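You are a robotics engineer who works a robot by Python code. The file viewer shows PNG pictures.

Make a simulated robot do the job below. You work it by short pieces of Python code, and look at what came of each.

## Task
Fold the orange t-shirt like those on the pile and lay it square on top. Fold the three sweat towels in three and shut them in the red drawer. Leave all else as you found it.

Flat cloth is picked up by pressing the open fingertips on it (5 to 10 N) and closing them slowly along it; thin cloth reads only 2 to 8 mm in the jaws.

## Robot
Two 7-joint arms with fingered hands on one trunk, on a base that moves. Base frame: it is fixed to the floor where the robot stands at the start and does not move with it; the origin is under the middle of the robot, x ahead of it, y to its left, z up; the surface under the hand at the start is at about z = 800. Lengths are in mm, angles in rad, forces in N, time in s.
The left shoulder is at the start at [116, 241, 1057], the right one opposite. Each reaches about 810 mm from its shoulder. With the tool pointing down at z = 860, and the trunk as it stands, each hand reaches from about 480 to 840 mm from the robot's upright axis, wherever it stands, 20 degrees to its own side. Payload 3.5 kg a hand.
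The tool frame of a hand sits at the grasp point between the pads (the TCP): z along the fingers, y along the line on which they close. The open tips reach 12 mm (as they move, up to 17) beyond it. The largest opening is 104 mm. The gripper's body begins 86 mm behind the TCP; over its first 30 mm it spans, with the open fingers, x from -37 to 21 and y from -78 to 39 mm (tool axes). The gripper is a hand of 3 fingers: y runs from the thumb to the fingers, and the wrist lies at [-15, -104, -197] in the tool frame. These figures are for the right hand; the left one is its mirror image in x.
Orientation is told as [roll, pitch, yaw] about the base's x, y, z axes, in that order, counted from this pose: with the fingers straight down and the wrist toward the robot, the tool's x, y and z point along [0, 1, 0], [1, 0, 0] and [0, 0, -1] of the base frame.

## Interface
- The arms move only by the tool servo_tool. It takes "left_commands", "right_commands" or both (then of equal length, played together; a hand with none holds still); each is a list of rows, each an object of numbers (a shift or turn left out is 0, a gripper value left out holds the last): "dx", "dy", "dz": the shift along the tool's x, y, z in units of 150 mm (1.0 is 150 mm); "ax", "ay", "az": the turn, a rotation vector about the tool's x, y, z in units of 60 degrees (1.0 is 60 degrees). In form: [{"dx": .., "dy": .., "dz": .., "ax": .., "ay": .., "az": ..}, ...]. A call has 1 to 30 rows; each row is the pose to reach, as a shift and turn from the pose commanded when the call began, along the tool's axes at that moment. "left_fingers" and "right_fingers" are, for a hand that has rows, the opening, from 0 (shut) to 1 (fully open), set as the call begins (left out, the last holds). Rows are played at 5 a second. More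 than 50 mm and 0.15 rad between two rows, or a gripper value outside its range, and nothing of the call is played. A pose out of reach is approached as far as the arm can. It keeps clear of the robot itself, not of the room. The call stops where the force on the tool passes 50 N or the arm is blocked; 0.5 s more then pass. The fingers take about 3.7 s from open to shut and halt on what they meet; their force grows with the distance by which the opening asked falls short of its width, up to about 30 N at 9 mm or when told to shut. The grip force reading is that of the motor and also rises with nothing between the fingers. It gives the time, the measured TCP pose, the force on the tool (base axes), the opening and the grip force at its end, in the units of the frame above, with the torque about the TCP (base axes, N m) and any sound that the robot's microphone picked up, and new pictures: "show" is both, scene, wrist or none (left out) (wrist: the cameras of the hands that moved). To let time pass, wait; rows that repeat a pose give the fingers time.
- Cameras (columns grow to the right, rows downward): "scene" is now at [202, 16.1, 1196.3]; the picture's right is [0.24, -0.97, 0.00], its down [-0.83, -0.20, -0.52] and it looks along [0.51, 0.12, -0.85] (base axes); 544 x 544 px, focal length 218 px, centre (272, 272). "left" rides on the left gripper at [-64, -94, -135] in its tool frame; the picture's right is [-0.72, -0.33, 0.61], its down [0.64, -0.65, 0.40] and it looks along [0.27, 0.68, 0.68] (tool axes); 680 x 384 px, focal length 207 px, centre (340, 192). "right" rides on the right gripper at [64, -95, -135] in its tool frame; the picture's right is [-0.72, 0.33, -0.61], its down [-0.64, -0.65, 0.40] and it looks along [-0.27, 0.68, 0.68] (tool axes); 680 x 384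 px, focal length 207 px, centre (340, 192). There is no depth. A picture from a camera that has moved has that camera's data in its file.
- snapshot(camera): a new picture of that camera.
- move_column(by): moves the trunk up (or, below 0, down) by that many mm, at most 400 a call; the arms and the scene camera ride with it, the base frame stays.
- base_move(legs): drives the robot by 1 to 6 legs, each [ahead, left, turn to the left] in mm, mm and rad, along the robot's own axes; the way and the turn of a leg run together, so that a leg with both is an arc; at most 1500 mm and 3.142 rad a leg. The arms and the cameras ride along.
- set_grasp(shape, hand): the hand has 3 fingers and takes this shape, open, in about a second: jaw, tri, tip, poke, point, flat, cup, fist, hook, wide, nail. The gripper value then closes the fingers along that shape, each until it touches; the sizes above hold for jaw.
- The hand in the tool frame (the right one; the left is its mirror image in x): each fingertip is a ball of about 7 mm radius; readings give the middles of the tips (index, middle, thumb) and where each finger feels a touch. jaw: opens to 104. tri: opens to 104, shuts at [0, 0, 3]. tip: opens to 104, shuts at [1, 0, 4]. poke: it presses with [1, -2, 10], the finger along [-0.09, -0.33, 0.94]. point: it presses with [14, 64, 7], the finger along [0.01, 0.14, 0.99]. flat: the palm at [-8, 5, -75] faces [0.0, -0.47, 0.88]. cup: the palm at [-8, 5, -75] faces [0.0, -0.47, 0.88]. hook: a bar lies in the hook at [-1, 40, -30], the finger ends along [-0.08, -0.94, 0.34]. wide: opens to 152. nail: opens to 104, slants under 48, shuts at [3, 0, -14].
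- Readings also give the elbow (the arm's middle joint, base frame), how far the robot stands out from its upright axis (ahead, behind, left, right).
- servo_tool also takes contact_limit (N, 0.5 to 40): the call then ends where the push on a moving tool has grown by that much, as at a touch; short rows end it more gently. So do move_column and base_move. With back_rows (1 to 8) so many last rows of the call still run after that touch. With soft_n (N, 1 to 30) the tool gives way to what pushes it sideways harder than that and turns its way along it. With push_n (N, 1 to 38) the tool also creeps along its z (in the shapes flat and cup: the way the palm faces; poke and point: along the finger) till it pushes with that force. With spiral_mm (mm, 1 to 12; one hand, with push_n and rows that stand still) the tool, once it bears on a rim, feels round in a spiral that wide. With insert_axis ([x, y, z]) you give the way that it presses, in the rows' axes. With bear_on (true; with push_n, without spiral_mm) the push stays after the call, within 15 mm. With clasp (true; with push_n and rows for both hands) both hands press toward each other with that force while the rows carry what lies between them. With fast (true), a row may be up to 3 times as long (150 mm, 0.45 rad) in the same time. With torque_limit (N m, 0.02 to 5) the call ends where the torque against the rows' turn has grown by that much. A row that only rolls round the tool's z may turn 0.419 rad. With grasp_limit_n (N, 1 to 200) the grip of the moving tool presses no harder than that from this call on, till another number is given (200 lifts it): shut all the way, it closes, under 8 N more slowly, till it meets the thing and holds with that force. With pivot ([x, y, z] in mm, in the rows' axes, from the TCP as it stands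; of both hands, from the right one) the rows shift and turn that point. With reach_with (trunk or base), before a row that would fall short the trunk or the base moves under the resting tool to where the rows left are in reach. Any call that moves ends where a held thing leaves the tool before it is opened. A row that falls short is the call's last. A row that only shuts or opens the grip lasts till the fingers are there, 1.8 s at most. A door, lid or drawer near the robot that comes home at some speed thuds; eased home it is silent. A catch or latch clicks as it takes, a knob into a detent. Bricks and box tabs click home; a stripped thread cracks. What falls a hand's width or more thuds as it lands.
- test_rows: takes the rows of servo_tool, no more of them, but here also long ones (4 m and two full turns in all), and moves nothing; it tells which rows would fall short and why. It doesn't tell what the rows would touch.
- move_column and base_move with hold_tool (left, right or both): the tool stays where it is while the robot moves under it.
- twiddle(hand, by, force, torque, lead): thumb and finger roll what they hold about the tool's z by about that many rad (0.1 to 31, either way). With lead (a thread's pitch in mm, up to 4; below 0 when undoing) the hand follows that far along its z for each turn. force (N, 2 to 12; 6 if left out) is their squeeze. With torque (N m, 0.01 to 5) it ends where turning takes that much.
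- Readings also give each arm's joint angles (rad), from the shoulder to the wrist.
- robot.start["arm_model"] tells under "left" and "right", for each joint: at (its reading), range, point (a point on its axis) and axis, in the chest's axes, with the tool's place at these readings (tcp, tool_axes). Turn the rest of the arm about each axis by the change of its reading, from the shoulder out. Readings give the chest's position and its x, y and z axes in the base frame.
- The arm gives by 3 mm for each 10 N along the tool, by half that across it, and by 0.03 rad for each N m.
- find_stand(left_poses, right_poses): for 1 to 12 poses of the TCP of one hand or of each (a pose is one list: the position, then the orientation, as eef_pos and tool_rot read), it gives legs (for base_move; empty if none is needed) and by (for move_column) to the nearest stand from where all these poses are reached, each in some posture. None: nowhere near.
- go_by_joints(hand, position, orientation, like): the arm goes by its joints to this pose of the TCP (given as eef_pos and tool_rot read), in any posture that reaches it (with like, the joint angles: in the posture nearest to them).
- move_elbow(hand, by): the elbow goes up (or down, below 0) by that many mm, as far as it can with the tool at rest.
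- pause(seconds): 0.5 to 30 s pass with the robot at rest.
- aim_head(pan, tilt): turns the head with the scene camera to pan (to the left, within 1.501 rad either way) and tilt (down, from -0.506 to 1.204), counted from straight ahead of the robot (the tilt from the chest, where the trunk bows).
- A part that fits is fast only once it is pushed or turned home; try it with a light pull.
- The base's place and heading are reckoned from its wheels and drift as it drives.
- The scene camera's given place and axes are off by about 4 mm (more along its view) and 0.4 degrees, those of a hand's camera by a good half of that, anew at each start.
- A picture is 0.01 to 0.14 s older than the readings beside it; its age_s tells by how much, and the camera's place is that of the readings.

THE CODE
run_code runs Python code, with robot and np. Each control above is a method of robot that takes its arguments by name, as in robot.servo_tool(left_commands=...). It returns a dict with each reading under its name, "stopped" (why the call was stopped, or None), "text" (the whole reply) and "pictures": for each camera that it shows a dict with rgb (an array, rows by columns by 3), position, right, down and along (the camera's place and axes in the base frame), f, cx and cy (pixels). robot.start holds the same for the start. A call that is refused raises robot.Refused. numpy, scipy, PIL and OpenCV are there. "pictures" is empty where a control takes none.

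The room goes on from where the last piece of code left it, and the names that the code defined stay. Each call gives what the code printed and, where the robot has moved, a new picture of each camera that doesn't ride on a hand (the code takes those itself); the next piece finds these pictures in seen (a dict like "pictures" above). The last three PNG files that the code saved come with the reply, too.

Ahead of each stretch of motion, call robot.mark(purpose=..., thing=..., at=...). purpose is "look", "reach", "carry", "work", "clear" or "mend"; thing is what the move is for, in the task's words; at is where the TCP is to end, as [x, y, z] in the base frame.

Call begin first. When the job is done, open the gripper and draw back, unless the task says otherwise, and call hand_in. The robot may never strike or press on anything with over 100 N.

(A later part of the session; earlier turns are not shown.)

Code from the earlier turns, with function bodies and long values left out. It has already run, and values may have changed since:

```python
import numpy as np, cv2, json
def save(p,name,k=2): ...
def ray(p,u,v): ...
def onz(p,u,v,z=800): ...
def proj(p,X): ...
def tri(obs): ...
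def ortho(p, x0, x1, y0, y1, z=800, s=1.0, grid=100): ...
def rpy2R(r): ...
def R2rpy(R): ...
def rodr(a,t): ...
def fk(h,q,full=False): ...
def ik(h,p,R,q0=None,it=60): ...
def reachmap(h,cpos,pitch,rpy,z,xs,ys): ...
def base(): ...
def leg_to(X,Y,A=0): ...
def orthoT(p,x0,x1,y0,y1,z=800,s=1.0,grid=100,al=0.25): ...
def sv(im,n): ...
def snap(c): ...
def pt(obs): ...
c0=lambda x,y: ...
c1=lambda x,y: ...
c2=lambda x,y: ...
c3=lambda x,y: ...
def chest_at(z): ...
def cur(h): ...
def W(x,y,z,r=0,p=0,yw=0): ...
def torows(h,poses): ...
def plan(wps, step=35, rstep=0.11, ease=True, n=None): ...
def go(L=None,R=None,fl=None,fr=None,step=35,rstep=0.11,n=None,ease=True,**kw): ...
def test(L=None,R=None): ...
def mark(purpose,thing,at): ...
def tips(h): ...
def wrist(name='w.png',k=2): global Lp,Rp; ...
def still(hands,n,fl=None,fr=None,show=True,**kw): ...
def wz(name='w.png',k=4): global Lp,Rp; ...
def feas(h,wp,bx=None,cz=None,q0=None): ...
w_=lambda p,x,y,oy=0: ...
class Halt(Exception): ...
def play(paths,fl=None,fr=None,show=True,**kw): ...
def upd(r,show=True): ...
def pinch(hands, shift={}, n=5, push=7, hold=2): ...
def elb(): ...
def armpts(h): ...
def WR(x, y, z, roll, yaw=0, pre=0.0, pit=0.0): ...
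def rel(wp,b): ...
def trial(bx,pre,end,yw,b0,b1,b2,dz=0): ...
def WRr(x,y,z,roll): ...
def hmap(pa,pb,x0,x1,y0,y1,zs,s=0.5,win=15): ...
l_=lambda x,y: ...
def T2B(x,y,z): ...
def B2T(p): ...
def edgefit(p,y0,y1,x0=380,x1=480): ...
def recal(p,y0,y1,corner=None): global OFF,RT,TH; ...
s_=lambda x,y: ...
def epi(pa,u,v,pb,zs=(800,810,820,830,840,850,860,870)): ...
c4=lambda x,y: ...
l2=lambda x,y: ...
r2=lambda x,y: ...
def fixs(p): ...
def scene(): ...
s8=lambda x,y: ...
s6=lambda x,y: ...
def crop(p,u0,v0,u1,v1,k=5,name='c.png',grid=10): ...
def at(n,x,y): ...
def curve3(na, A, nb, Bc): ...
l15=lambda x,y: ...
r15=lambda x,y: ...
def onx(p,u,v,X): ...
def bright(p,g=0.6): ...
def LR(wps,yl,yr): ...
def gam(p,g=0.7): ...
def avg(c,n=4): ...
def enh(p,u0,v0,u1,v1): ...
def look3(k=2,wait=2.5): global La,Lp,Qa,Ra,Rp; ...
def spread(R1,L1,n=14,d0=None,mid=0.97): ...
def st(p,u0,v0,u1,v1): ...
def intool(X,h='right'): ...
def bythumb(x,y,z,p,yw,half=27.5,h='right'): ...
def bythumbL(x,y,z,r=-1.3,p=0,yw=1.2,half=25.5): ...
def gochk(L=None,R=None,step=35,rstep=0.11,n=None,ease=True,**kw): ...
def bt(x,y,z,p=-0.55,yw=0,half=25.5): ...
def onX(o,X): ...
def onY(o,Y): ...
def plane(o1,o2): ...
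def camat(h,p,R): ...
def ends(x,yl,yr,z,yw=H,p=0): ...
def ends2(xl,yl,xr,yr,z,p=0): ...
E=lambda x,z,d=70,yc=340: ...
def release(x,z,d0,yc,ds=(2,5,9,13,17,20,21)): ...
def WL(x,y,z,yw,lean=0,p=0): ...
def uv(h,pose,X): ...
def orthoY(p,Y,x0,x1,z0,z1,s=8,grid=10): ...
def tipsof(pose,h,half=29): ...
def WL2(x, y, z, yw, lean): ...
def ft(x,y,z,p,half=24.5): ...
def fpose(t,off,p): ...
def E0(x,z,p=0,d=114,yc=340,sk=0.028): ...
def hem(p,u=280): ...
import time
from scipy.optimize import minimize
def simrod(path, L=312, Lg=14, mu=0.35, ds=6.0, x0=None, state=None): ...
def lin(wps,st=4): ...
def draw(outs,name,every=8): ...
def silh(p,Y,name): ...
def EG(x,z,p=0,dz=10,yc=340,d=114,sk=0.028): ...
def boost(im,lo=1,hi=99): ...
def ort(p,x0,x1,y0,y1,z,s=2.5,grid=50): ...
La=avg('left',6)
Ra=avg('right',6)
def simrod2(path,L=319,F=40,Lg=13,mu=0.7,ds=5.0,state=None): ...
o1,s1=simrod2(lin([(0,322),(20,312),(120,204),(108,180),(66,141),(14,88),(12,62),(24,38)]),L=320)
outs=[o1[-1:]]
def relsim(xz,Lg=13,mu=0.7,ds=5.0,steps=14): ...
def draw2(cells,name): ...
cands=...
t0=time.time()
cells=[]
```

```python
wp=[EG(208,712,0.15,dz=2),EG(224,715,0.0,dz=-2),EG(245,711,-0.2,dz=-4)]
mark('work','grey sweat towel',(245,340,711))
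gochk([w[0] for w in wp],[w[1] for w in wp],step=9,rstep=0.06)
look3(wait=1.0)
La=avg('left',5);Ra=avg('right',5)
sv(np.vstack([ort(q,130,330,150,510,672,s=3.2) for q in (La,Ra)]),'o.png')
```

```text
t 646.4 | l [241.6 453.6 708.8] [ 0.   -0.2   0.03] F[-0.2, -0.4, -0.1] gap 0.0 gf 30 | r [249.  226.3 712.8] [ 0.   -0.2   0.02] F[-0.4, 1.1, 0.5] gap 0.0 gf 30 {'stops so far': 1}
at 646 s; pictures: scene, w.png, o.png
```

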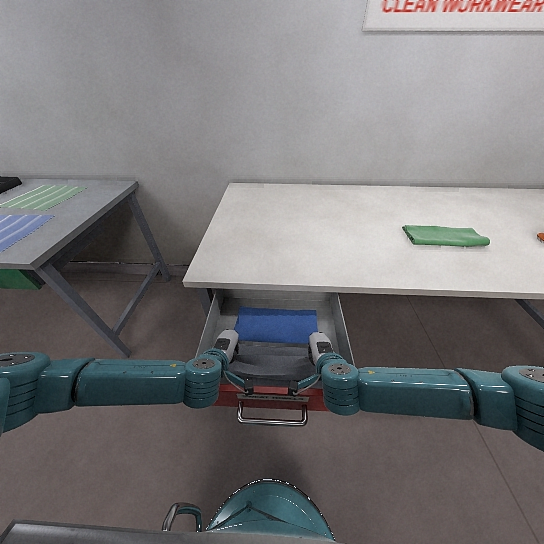

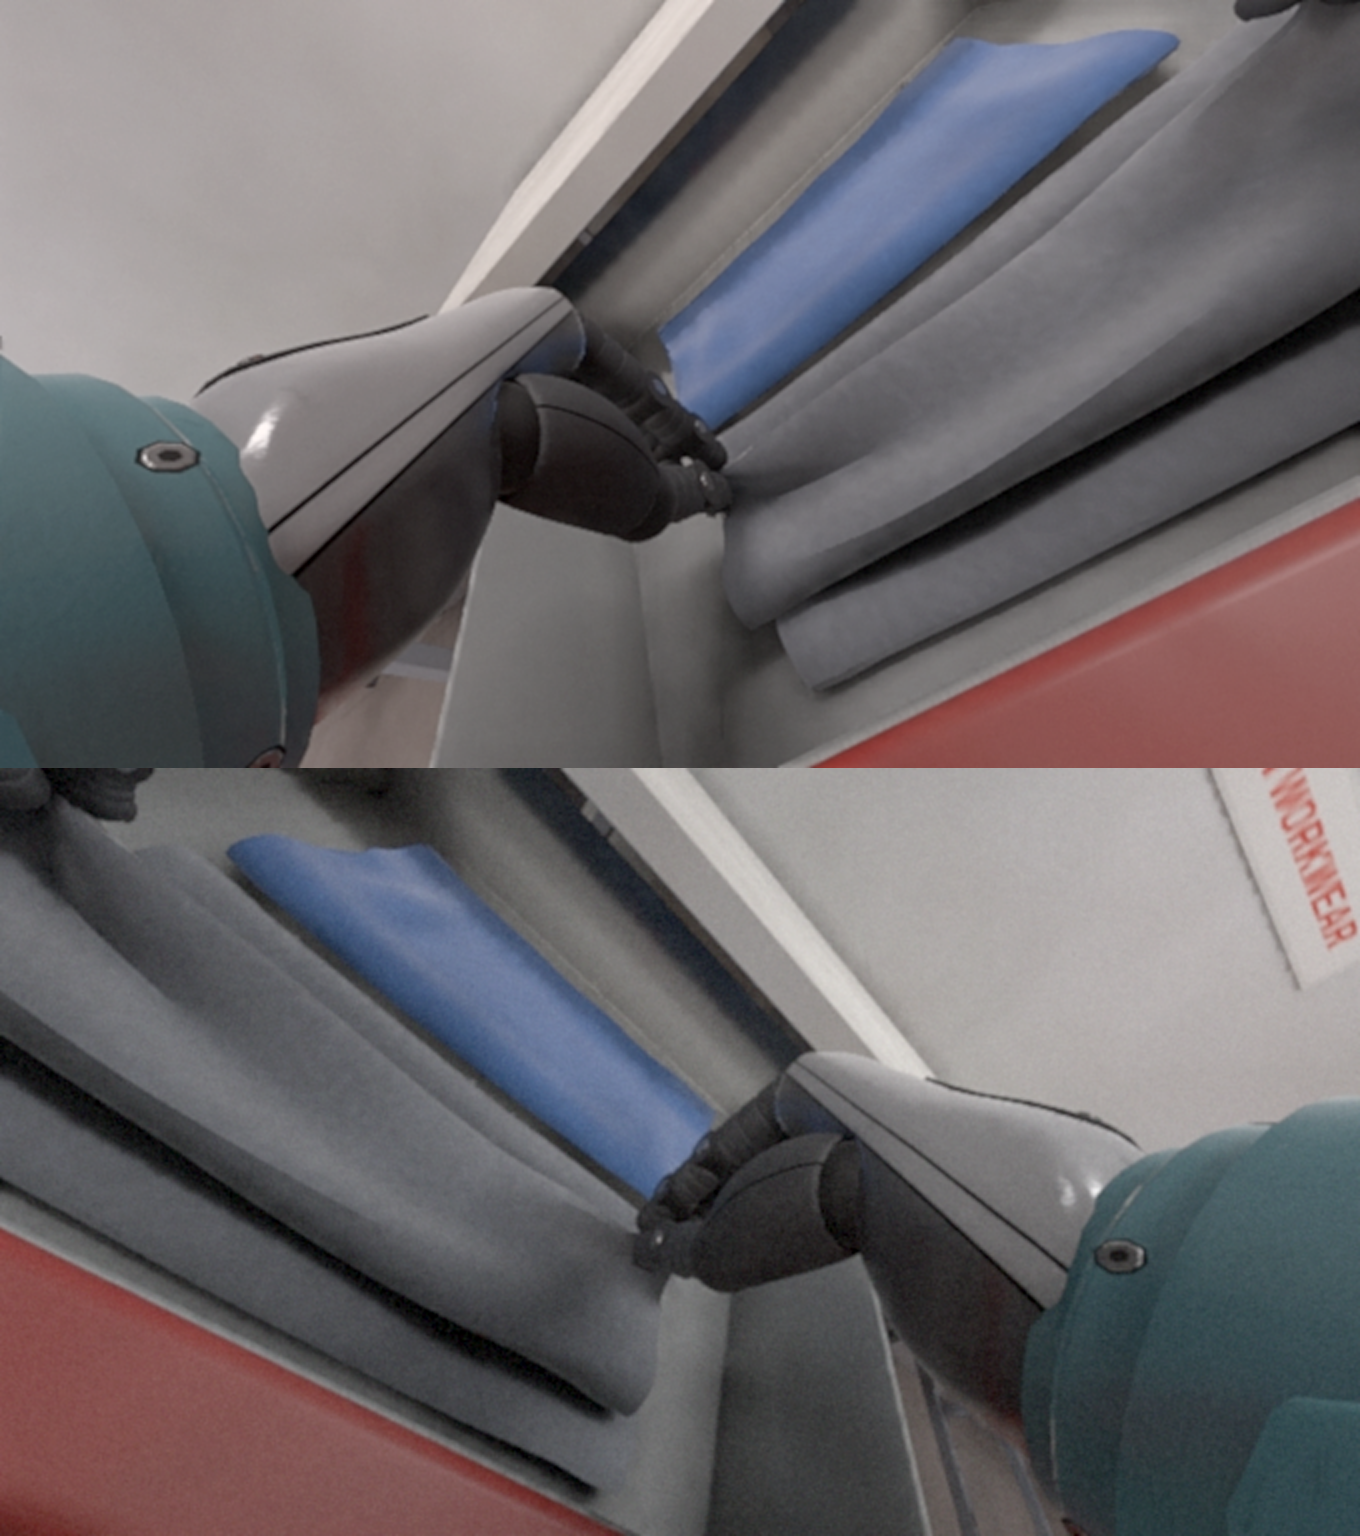

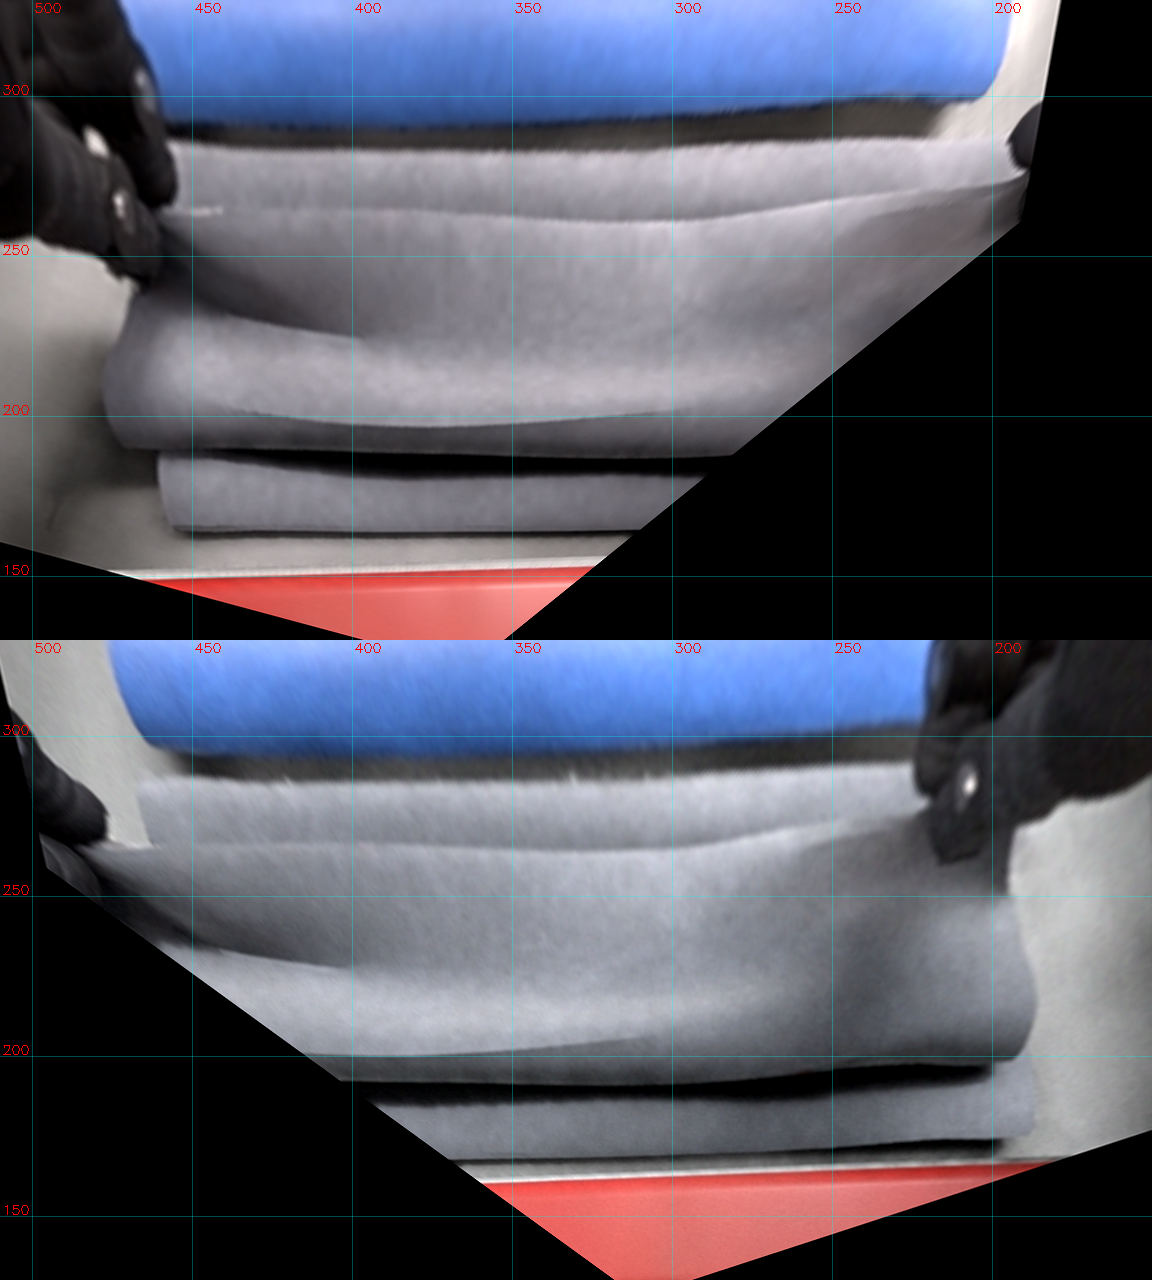

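```python
wp=[EG(244,699,-0.2,dz=-4),EG(234,689,-0.12,dz=-2),EG(222,682,-0.02,dz=0)]
mark('work','grey sweat towel',(222,340,682))
gochk([w[0] for w in wp],[w[1] for w in wp],step=7,rstep=0.05,contact_limit=6)
look3(wait=1.0)
La=avg('left',5);Ra=avg('right',5)
sv(np.vstack([ort(q,130,330,150,510,672,s=3.2) for q in (La,Ra)]),'o.png')
```

```text
t 648.7 | l [219.3 453.5 683.1] [-0.   -0.02  0.03] F[1.0, -1.1, 3.0] gap 0.0 gf 30 | r [224.7 225.7 683. ] [-0.   -0.02  0.03] F[0.8, 0.3, 1.4] gap 0.0 gf 30 {'stops so far': 1}
at 649 s; pictures: scene, w.png, o.png
```

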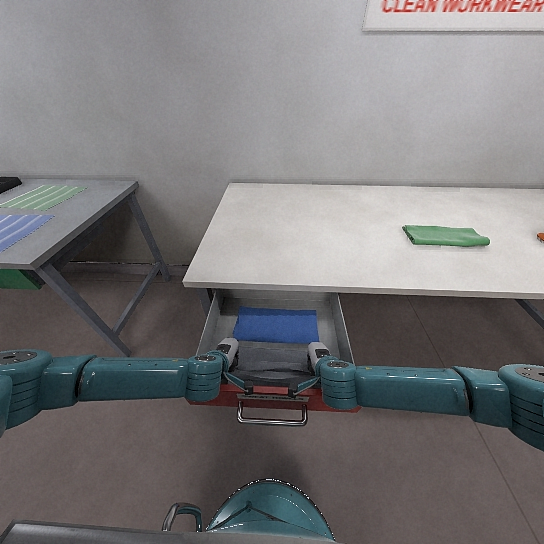

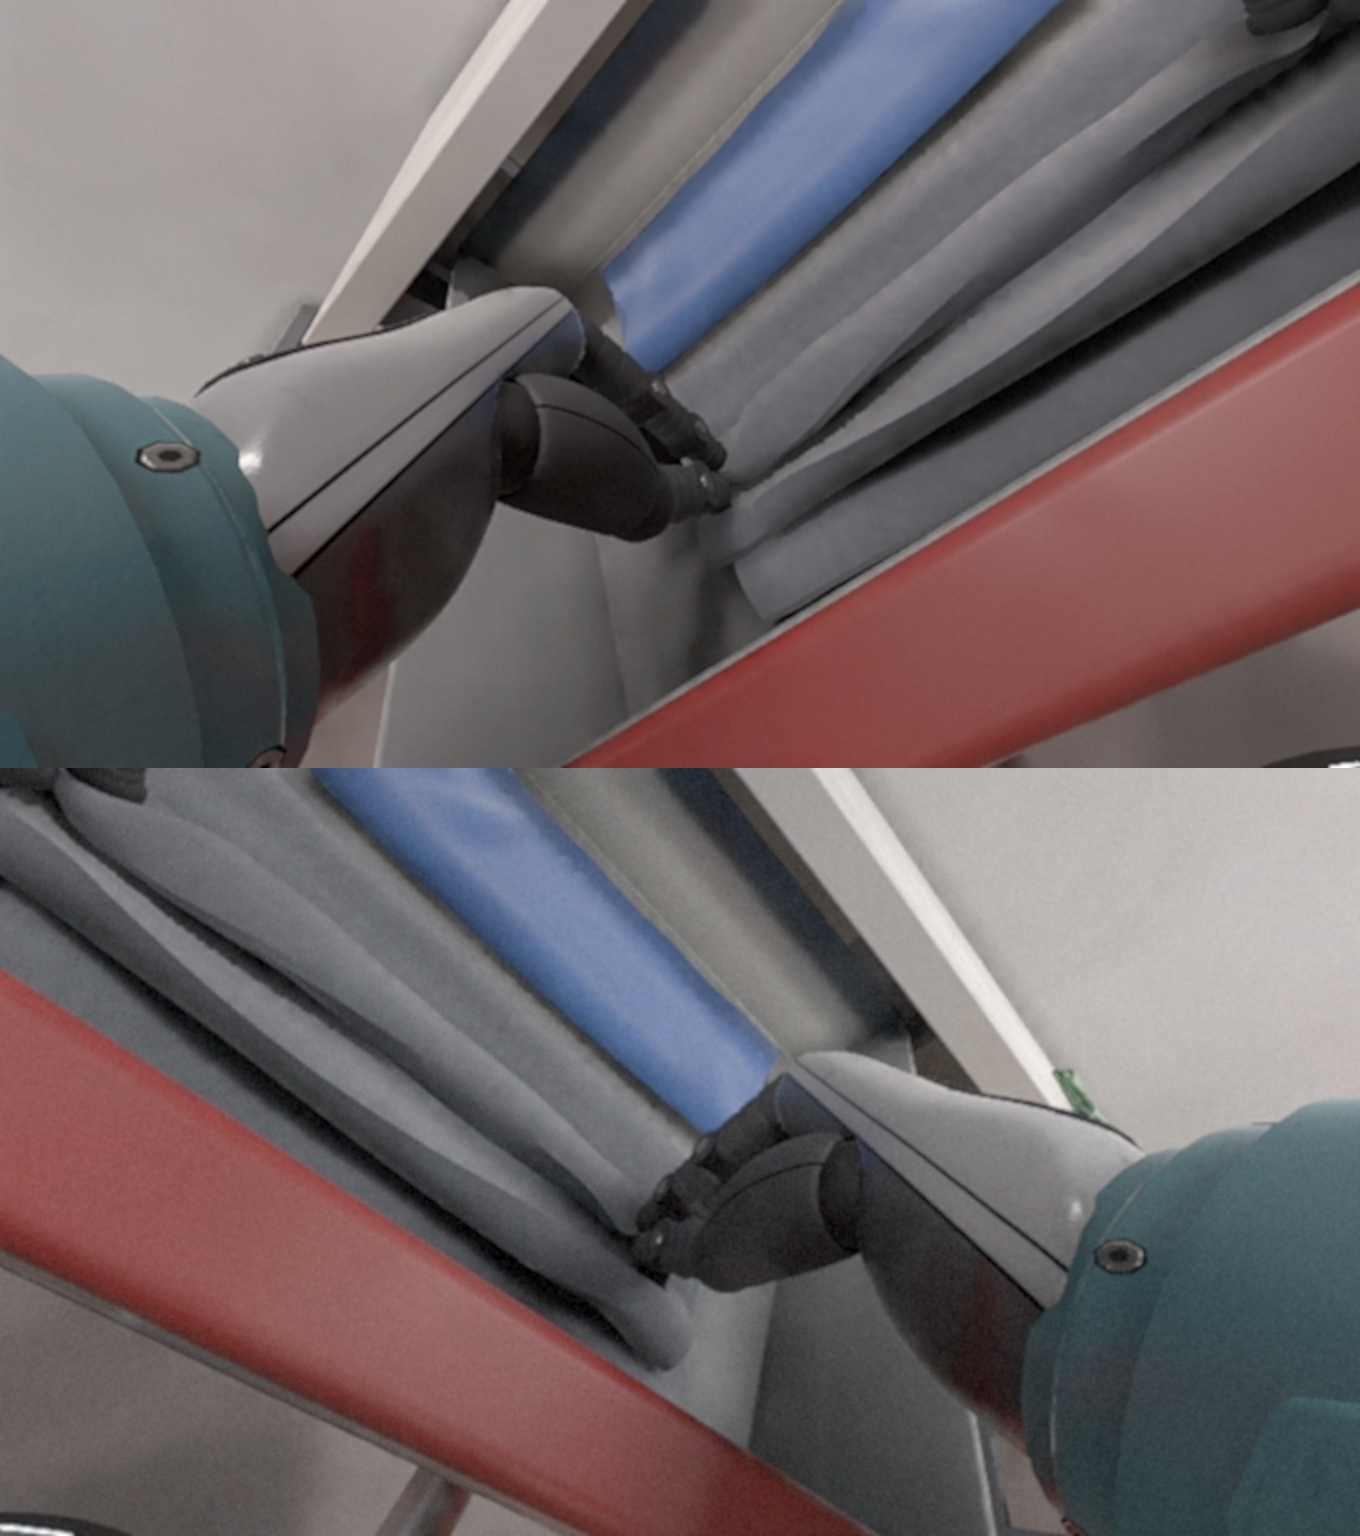

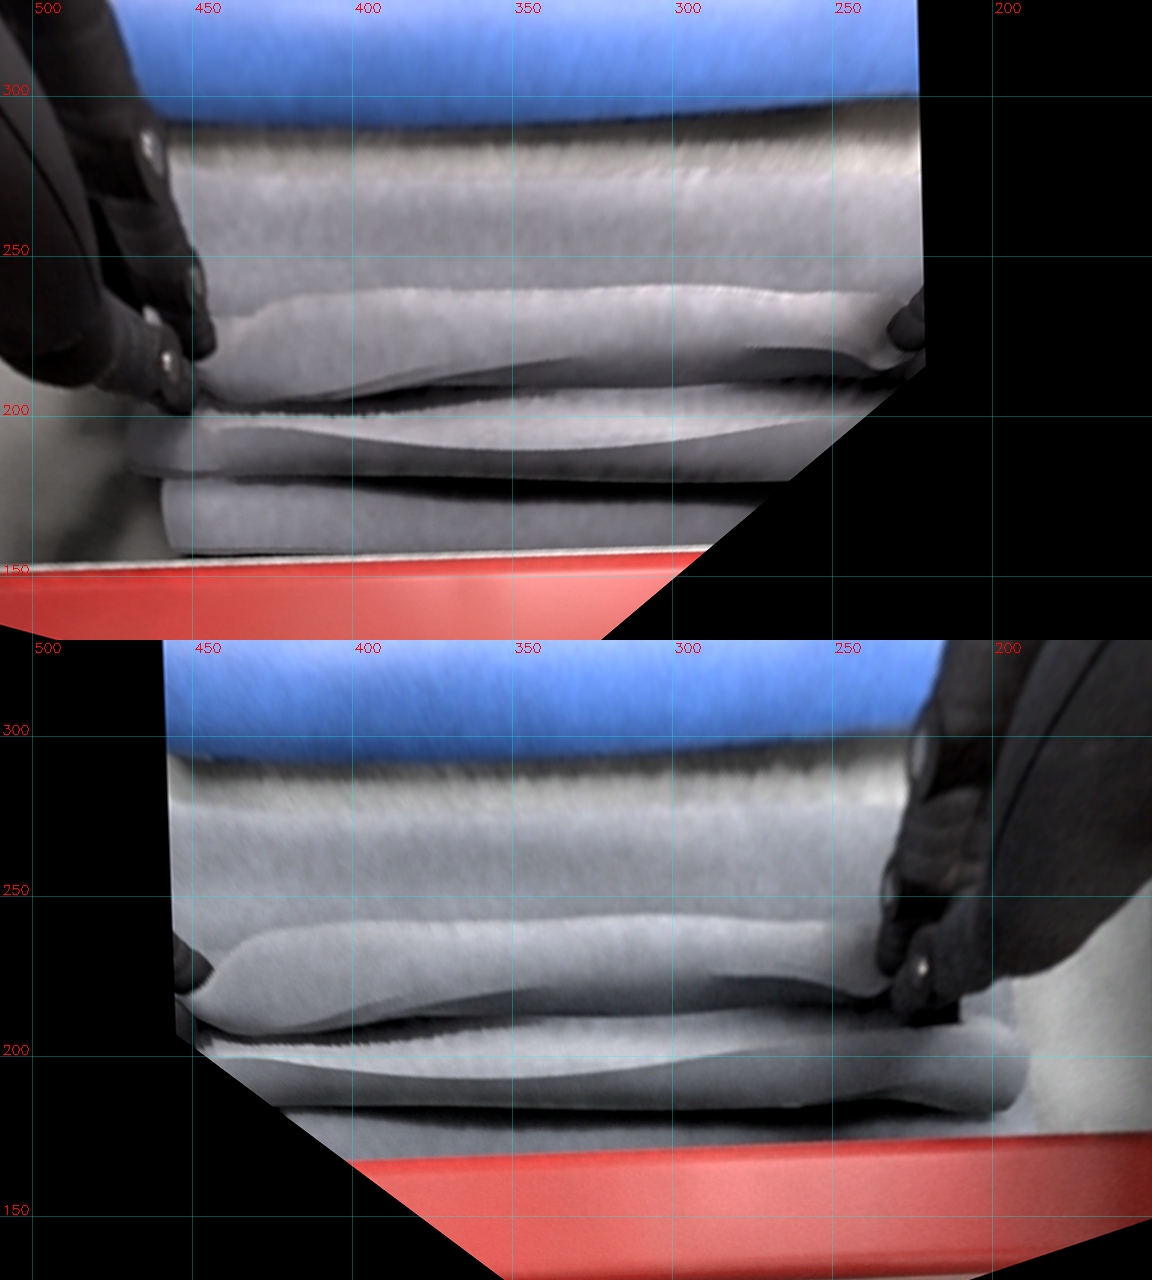

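```python
La=avg('left',8);Ra=avg('right',8)
crop(st(La,400,60,620,230),340,0,680,320,k=4,name='c0.png')
crop(st(Ra,60,40,300,200),0,0,360,320,k=4,name='c1.png')
```

```text
at 649 s; pictures: c0.png, c1.png
```

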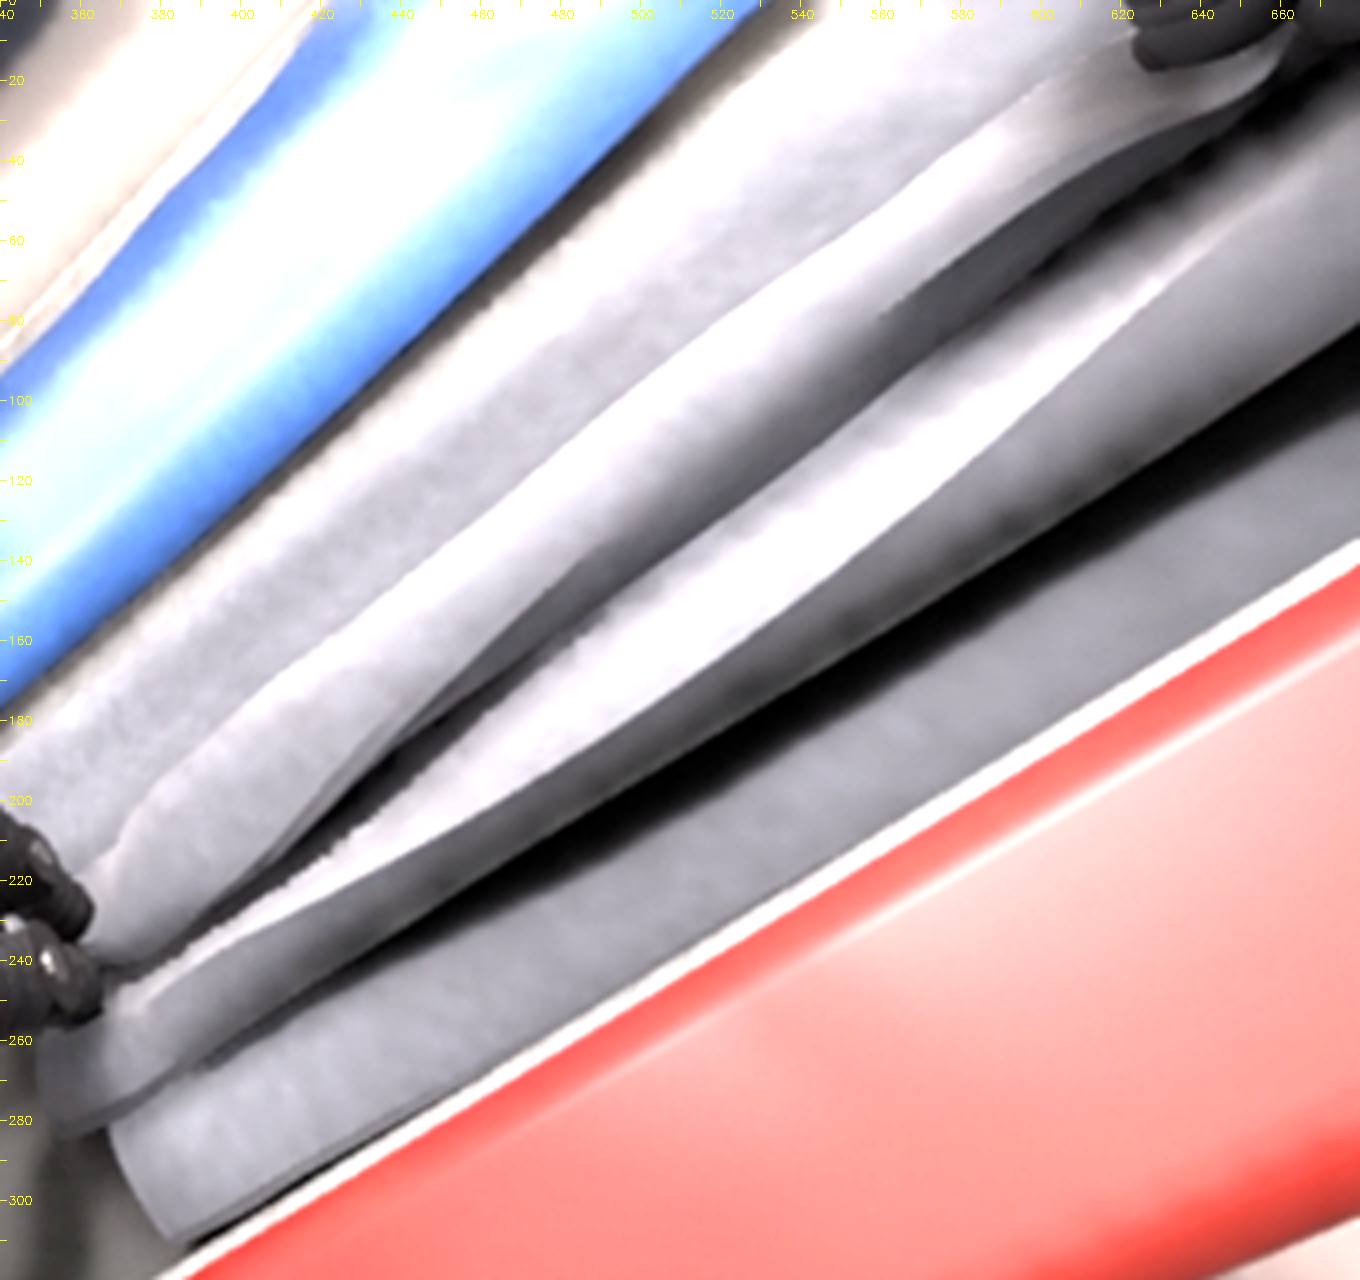

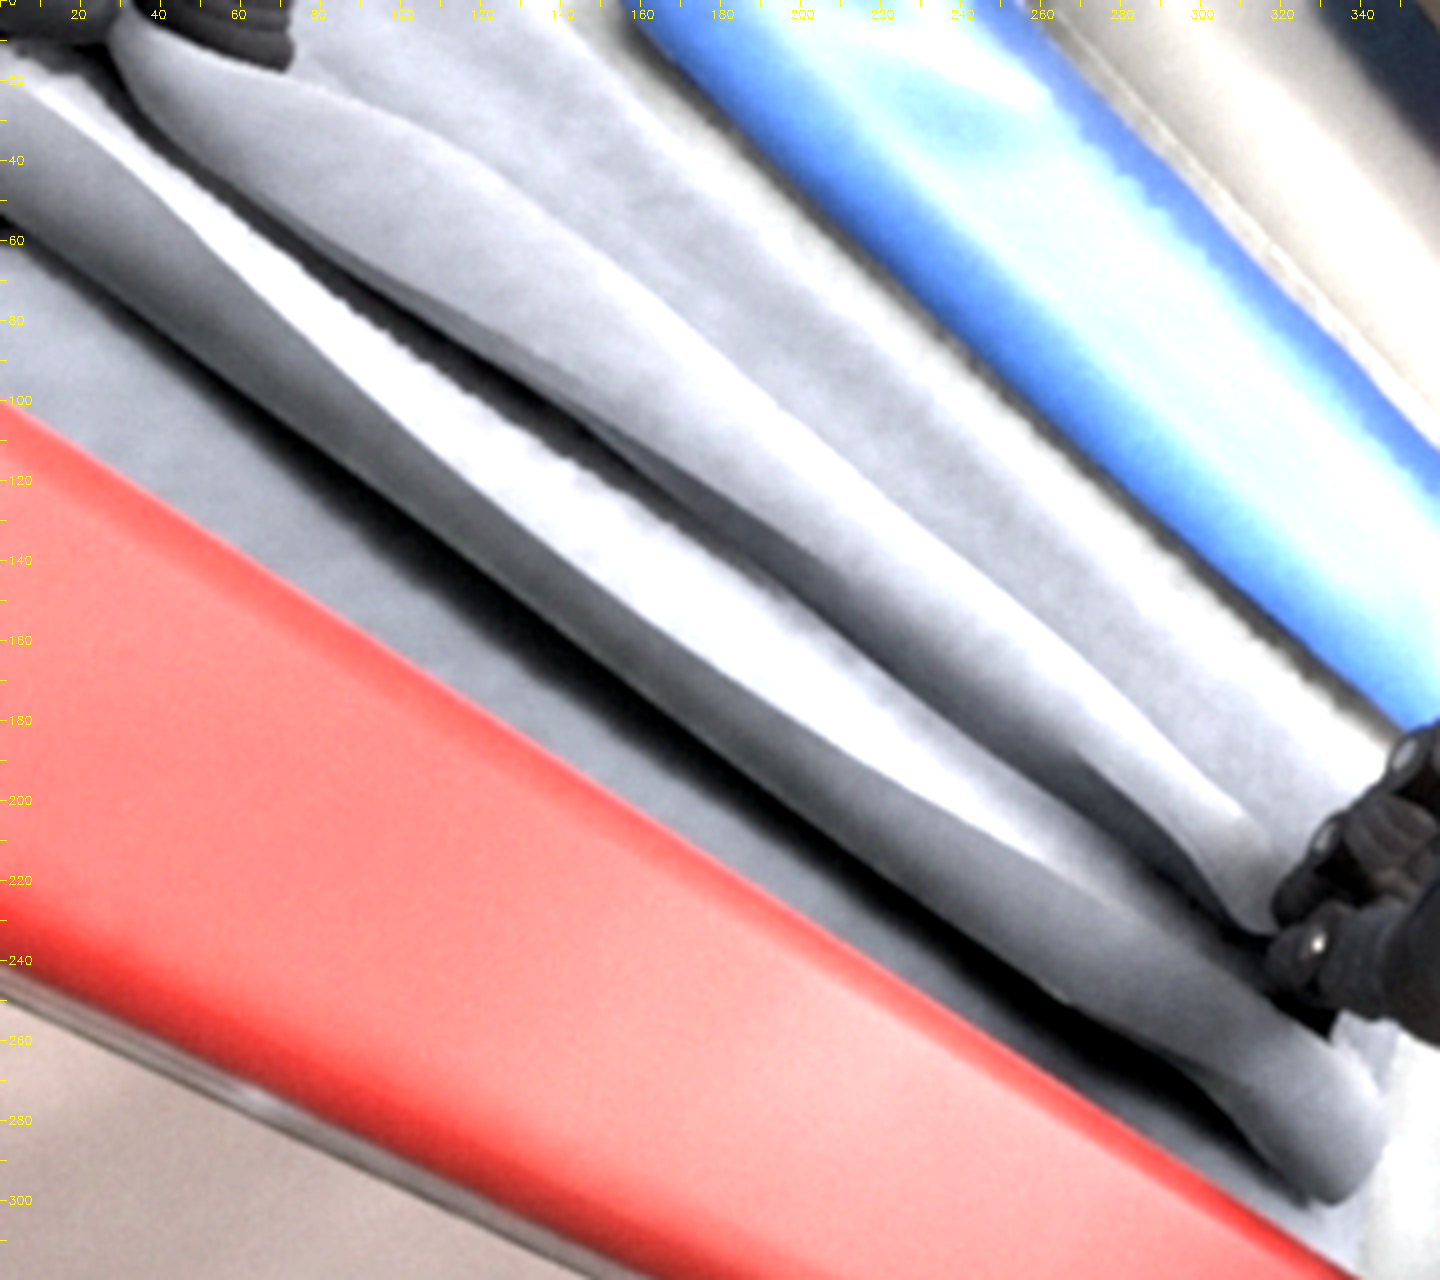

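```python
crop(st(La,345,240,420,320),335,225,425,325,k=12,name='c0.png')
for Y in (460,464):
    print(Y,[onY(at('c0',(340+x/4-335)*12,(y/4-225)*12),Y) for x,y in [(108,1130),(118,1160),(140,1200),(175,1243)]])
sv(boost(orthoY(La,463,140,240,640,710,s=10)),'o.png')
```

```text
460 [array([180.3, 460. , 670.4]), array([174.4, 460. , 671.1]), array([167.4, 460. , 668.7]), array([160.3, 460. , 662. ])]
464 [array([183.4, 464. , 662.4]), array([177.2, 464. , 663.1]), array([169.8, 464. , 660.6]), array([162.3, 464. , 653.5])]
at 649 s; pictures: c0.png, o.png
```

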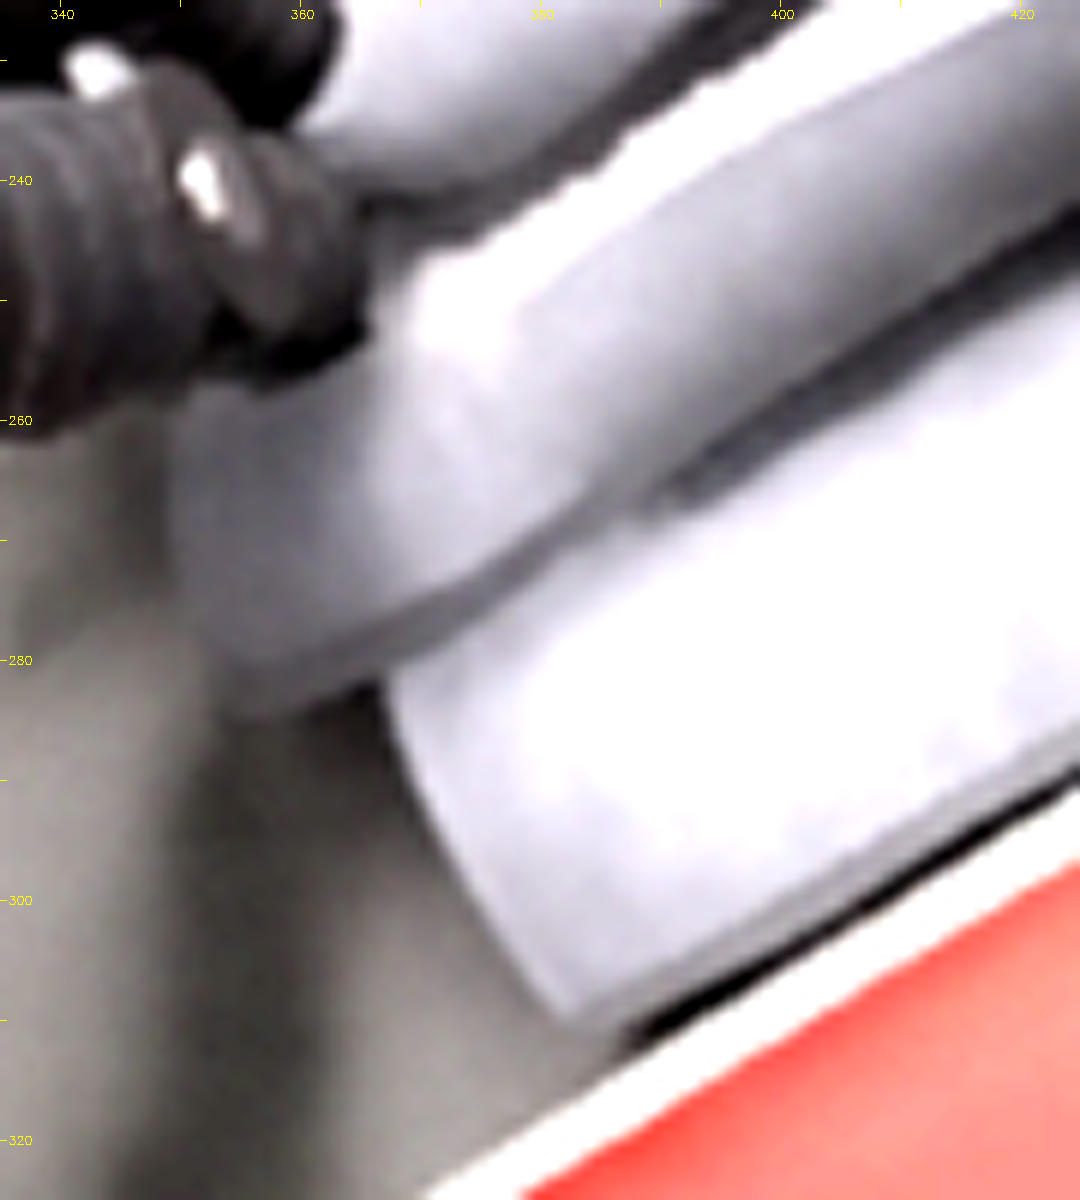

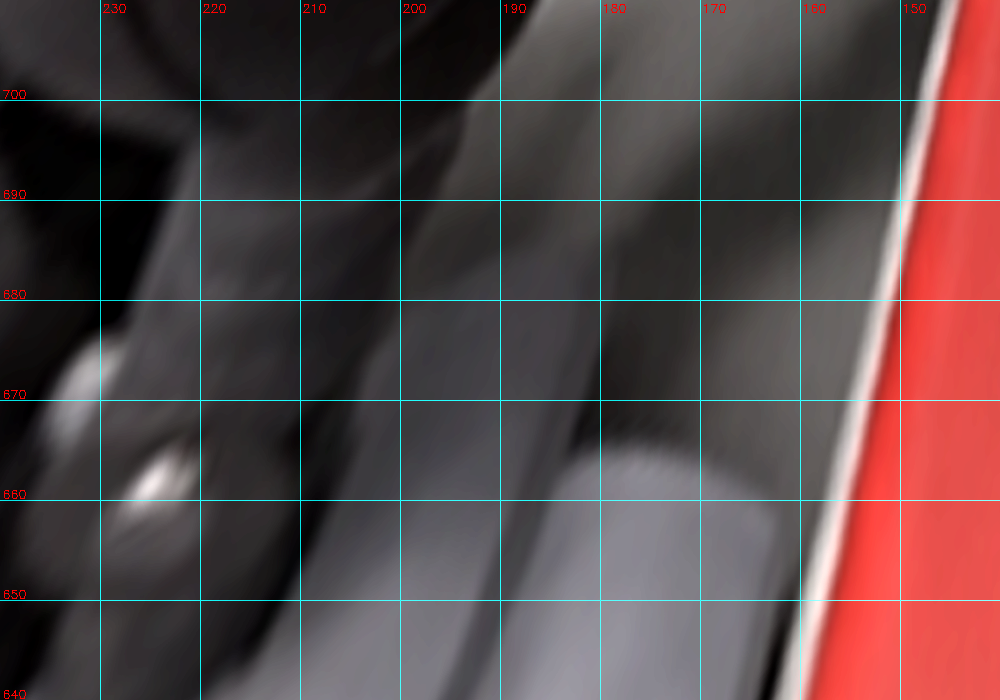

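```python
wp=[EG(220,696,0.05,dz=0),EG(208,720,0.2,dz=0),EG(198,734,0.3,dz=0)]
mark('mend','grey sweat towel',(198,340,734))
gochk([w[0] for w in wp],[w[1] for w in wp],step=10,rstep=0.07)
look3(wait=1.0)
La=avg('left',5);Ra=avg('right',5)
sv(np.vstack([ort(q,130,330,150,510,672,s=3.2) for q in (La,Ra)]),'o.png')
```

```text
t 650.6 | l [194.6 454.4 733.7] [0.   0.3  0.03] F[-0.2, -1.1, 0.2] gap 0.0 gf 30 | r [201.  225.9 733.5] [-0.    0.31  0.03] F[2.0, 0.0, -1.2] gap 0.0 gf 30 {'stops so far': 1}
at 651 s; pictures: scene, w.png, o.png
```

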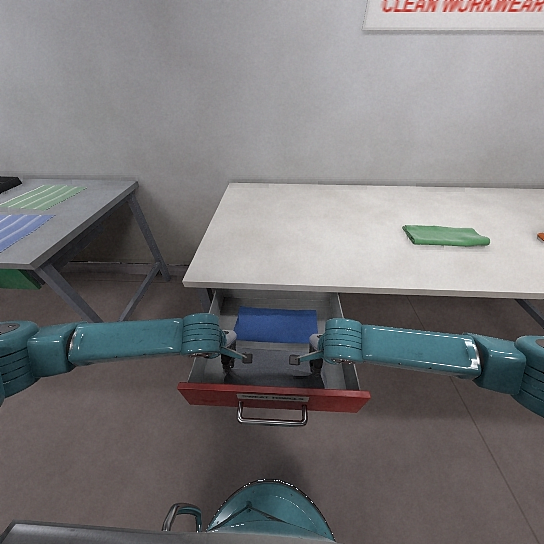

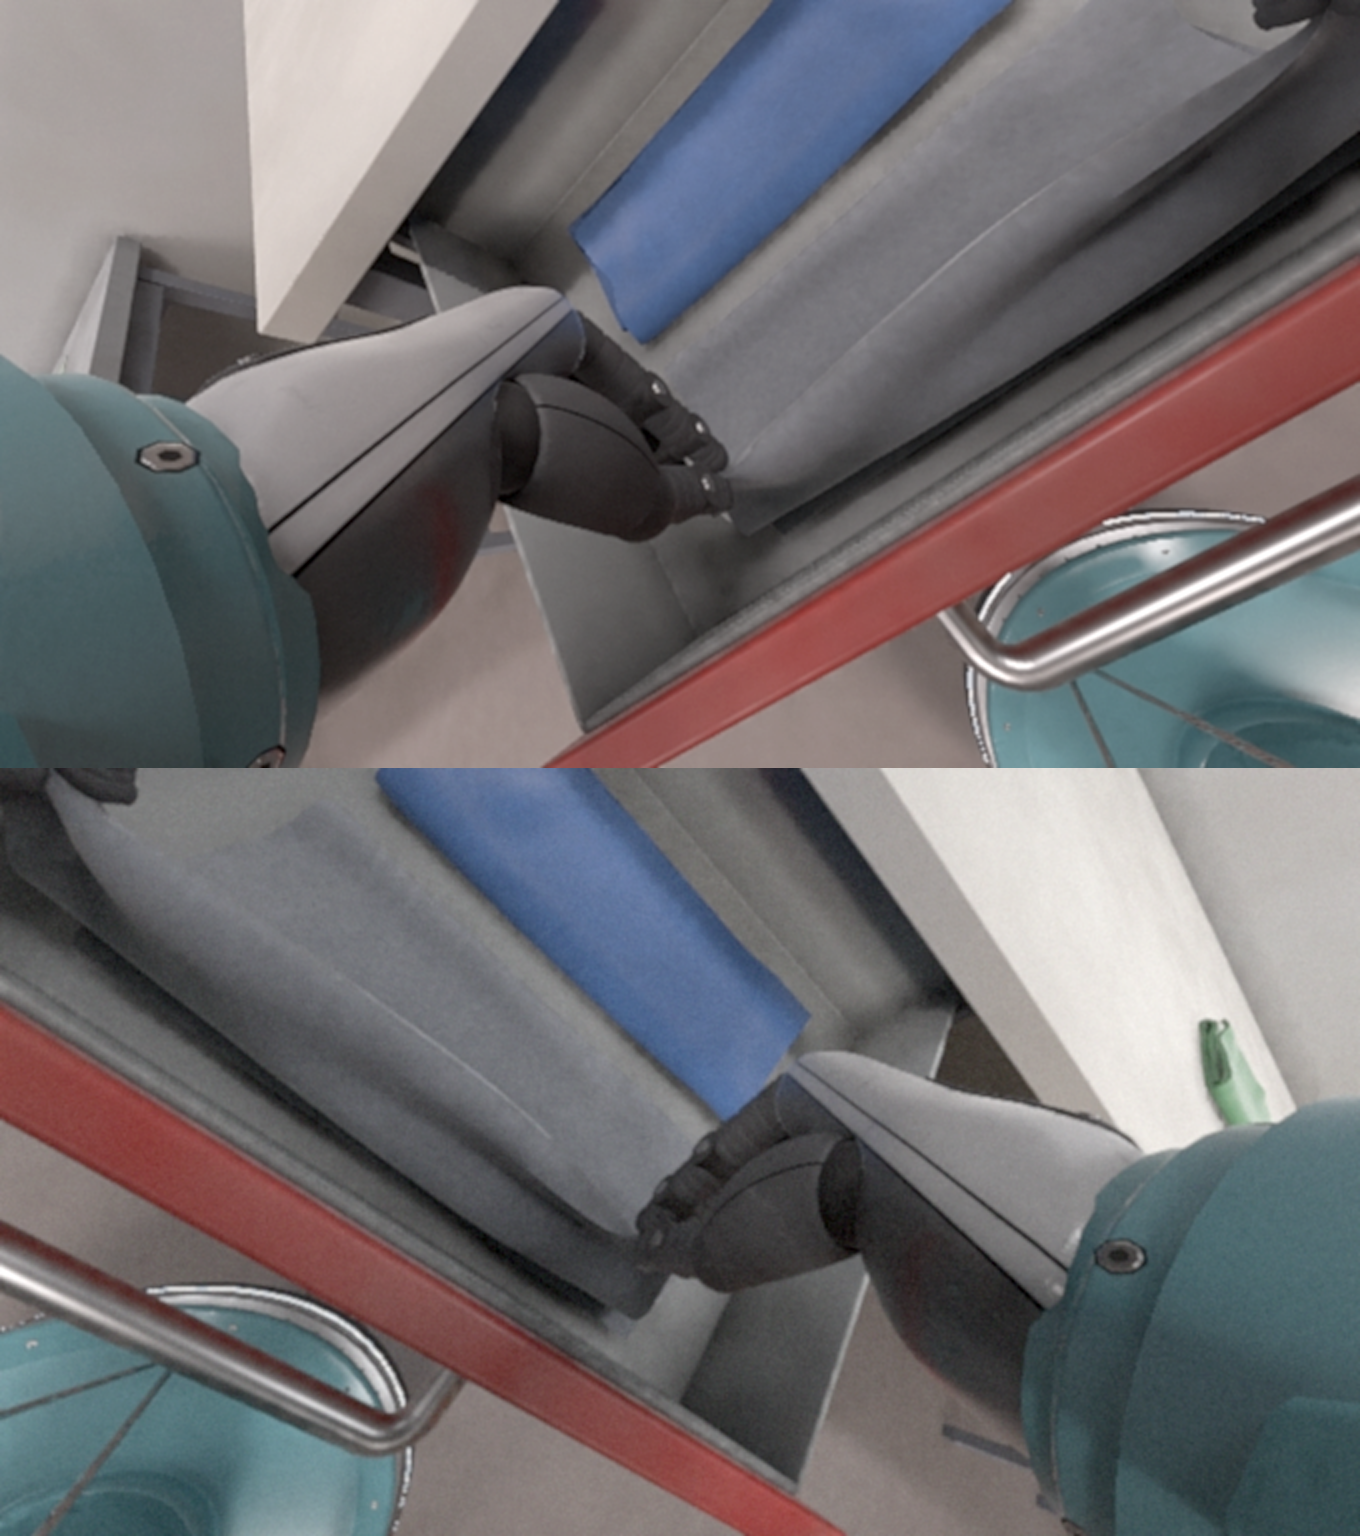

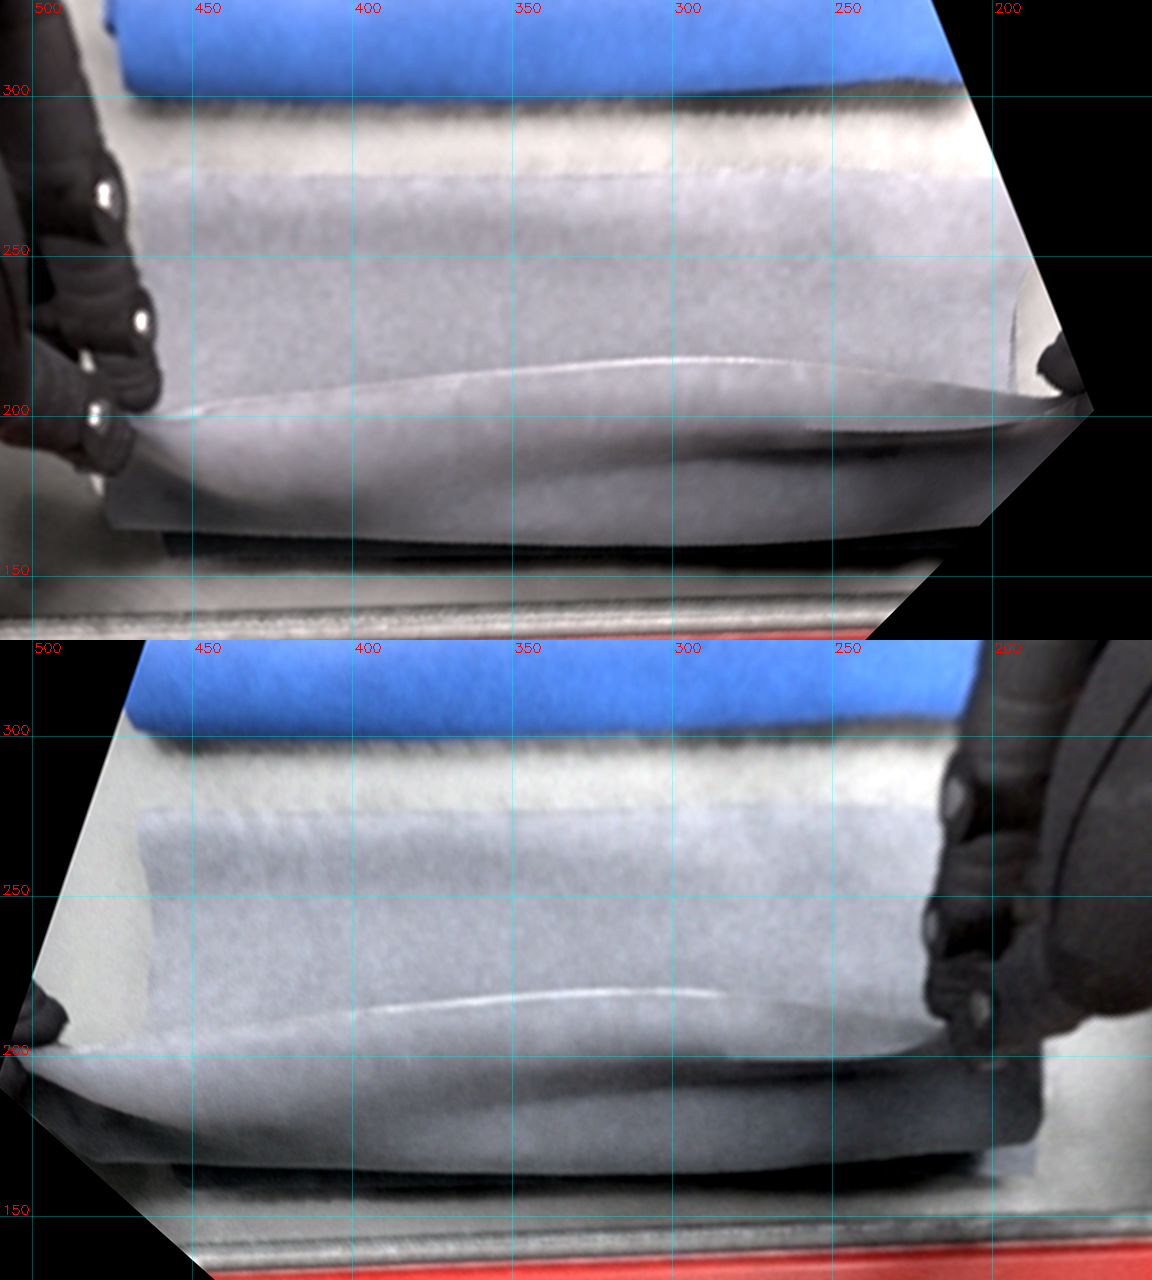

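```python
wp=[EG(206,725,0.2,dz=0),EG(213,711,0.1,dz=0)]
mark('work','grey sweat towel',(213,340,711))
gochk([w[0] for w in wp],[w[1] for w in wp],step=8,rstep=0.06)
look3(wait=1.0)
La=avg('left',5);Ra=avg('right',5)
sv(np.vstack([ort(q,130,330,150,510,672,s=3.2) for q in (La,Ra)]),'o.png')
```

```text
t 652.1 | l [210.2 454.1 710.3] [-0.    0.1   0.02] F[-0.1, -0.6, 0.4] gap 0.0 gf 30 | r [216.7 226.  710.6] [-0.    0.09  0.03] F[0.8, 0.0, -0.1] gap 0.0 gf 30 {'stops so far': 1}
at 652 s; pictures: scene, w.png, o.png
```

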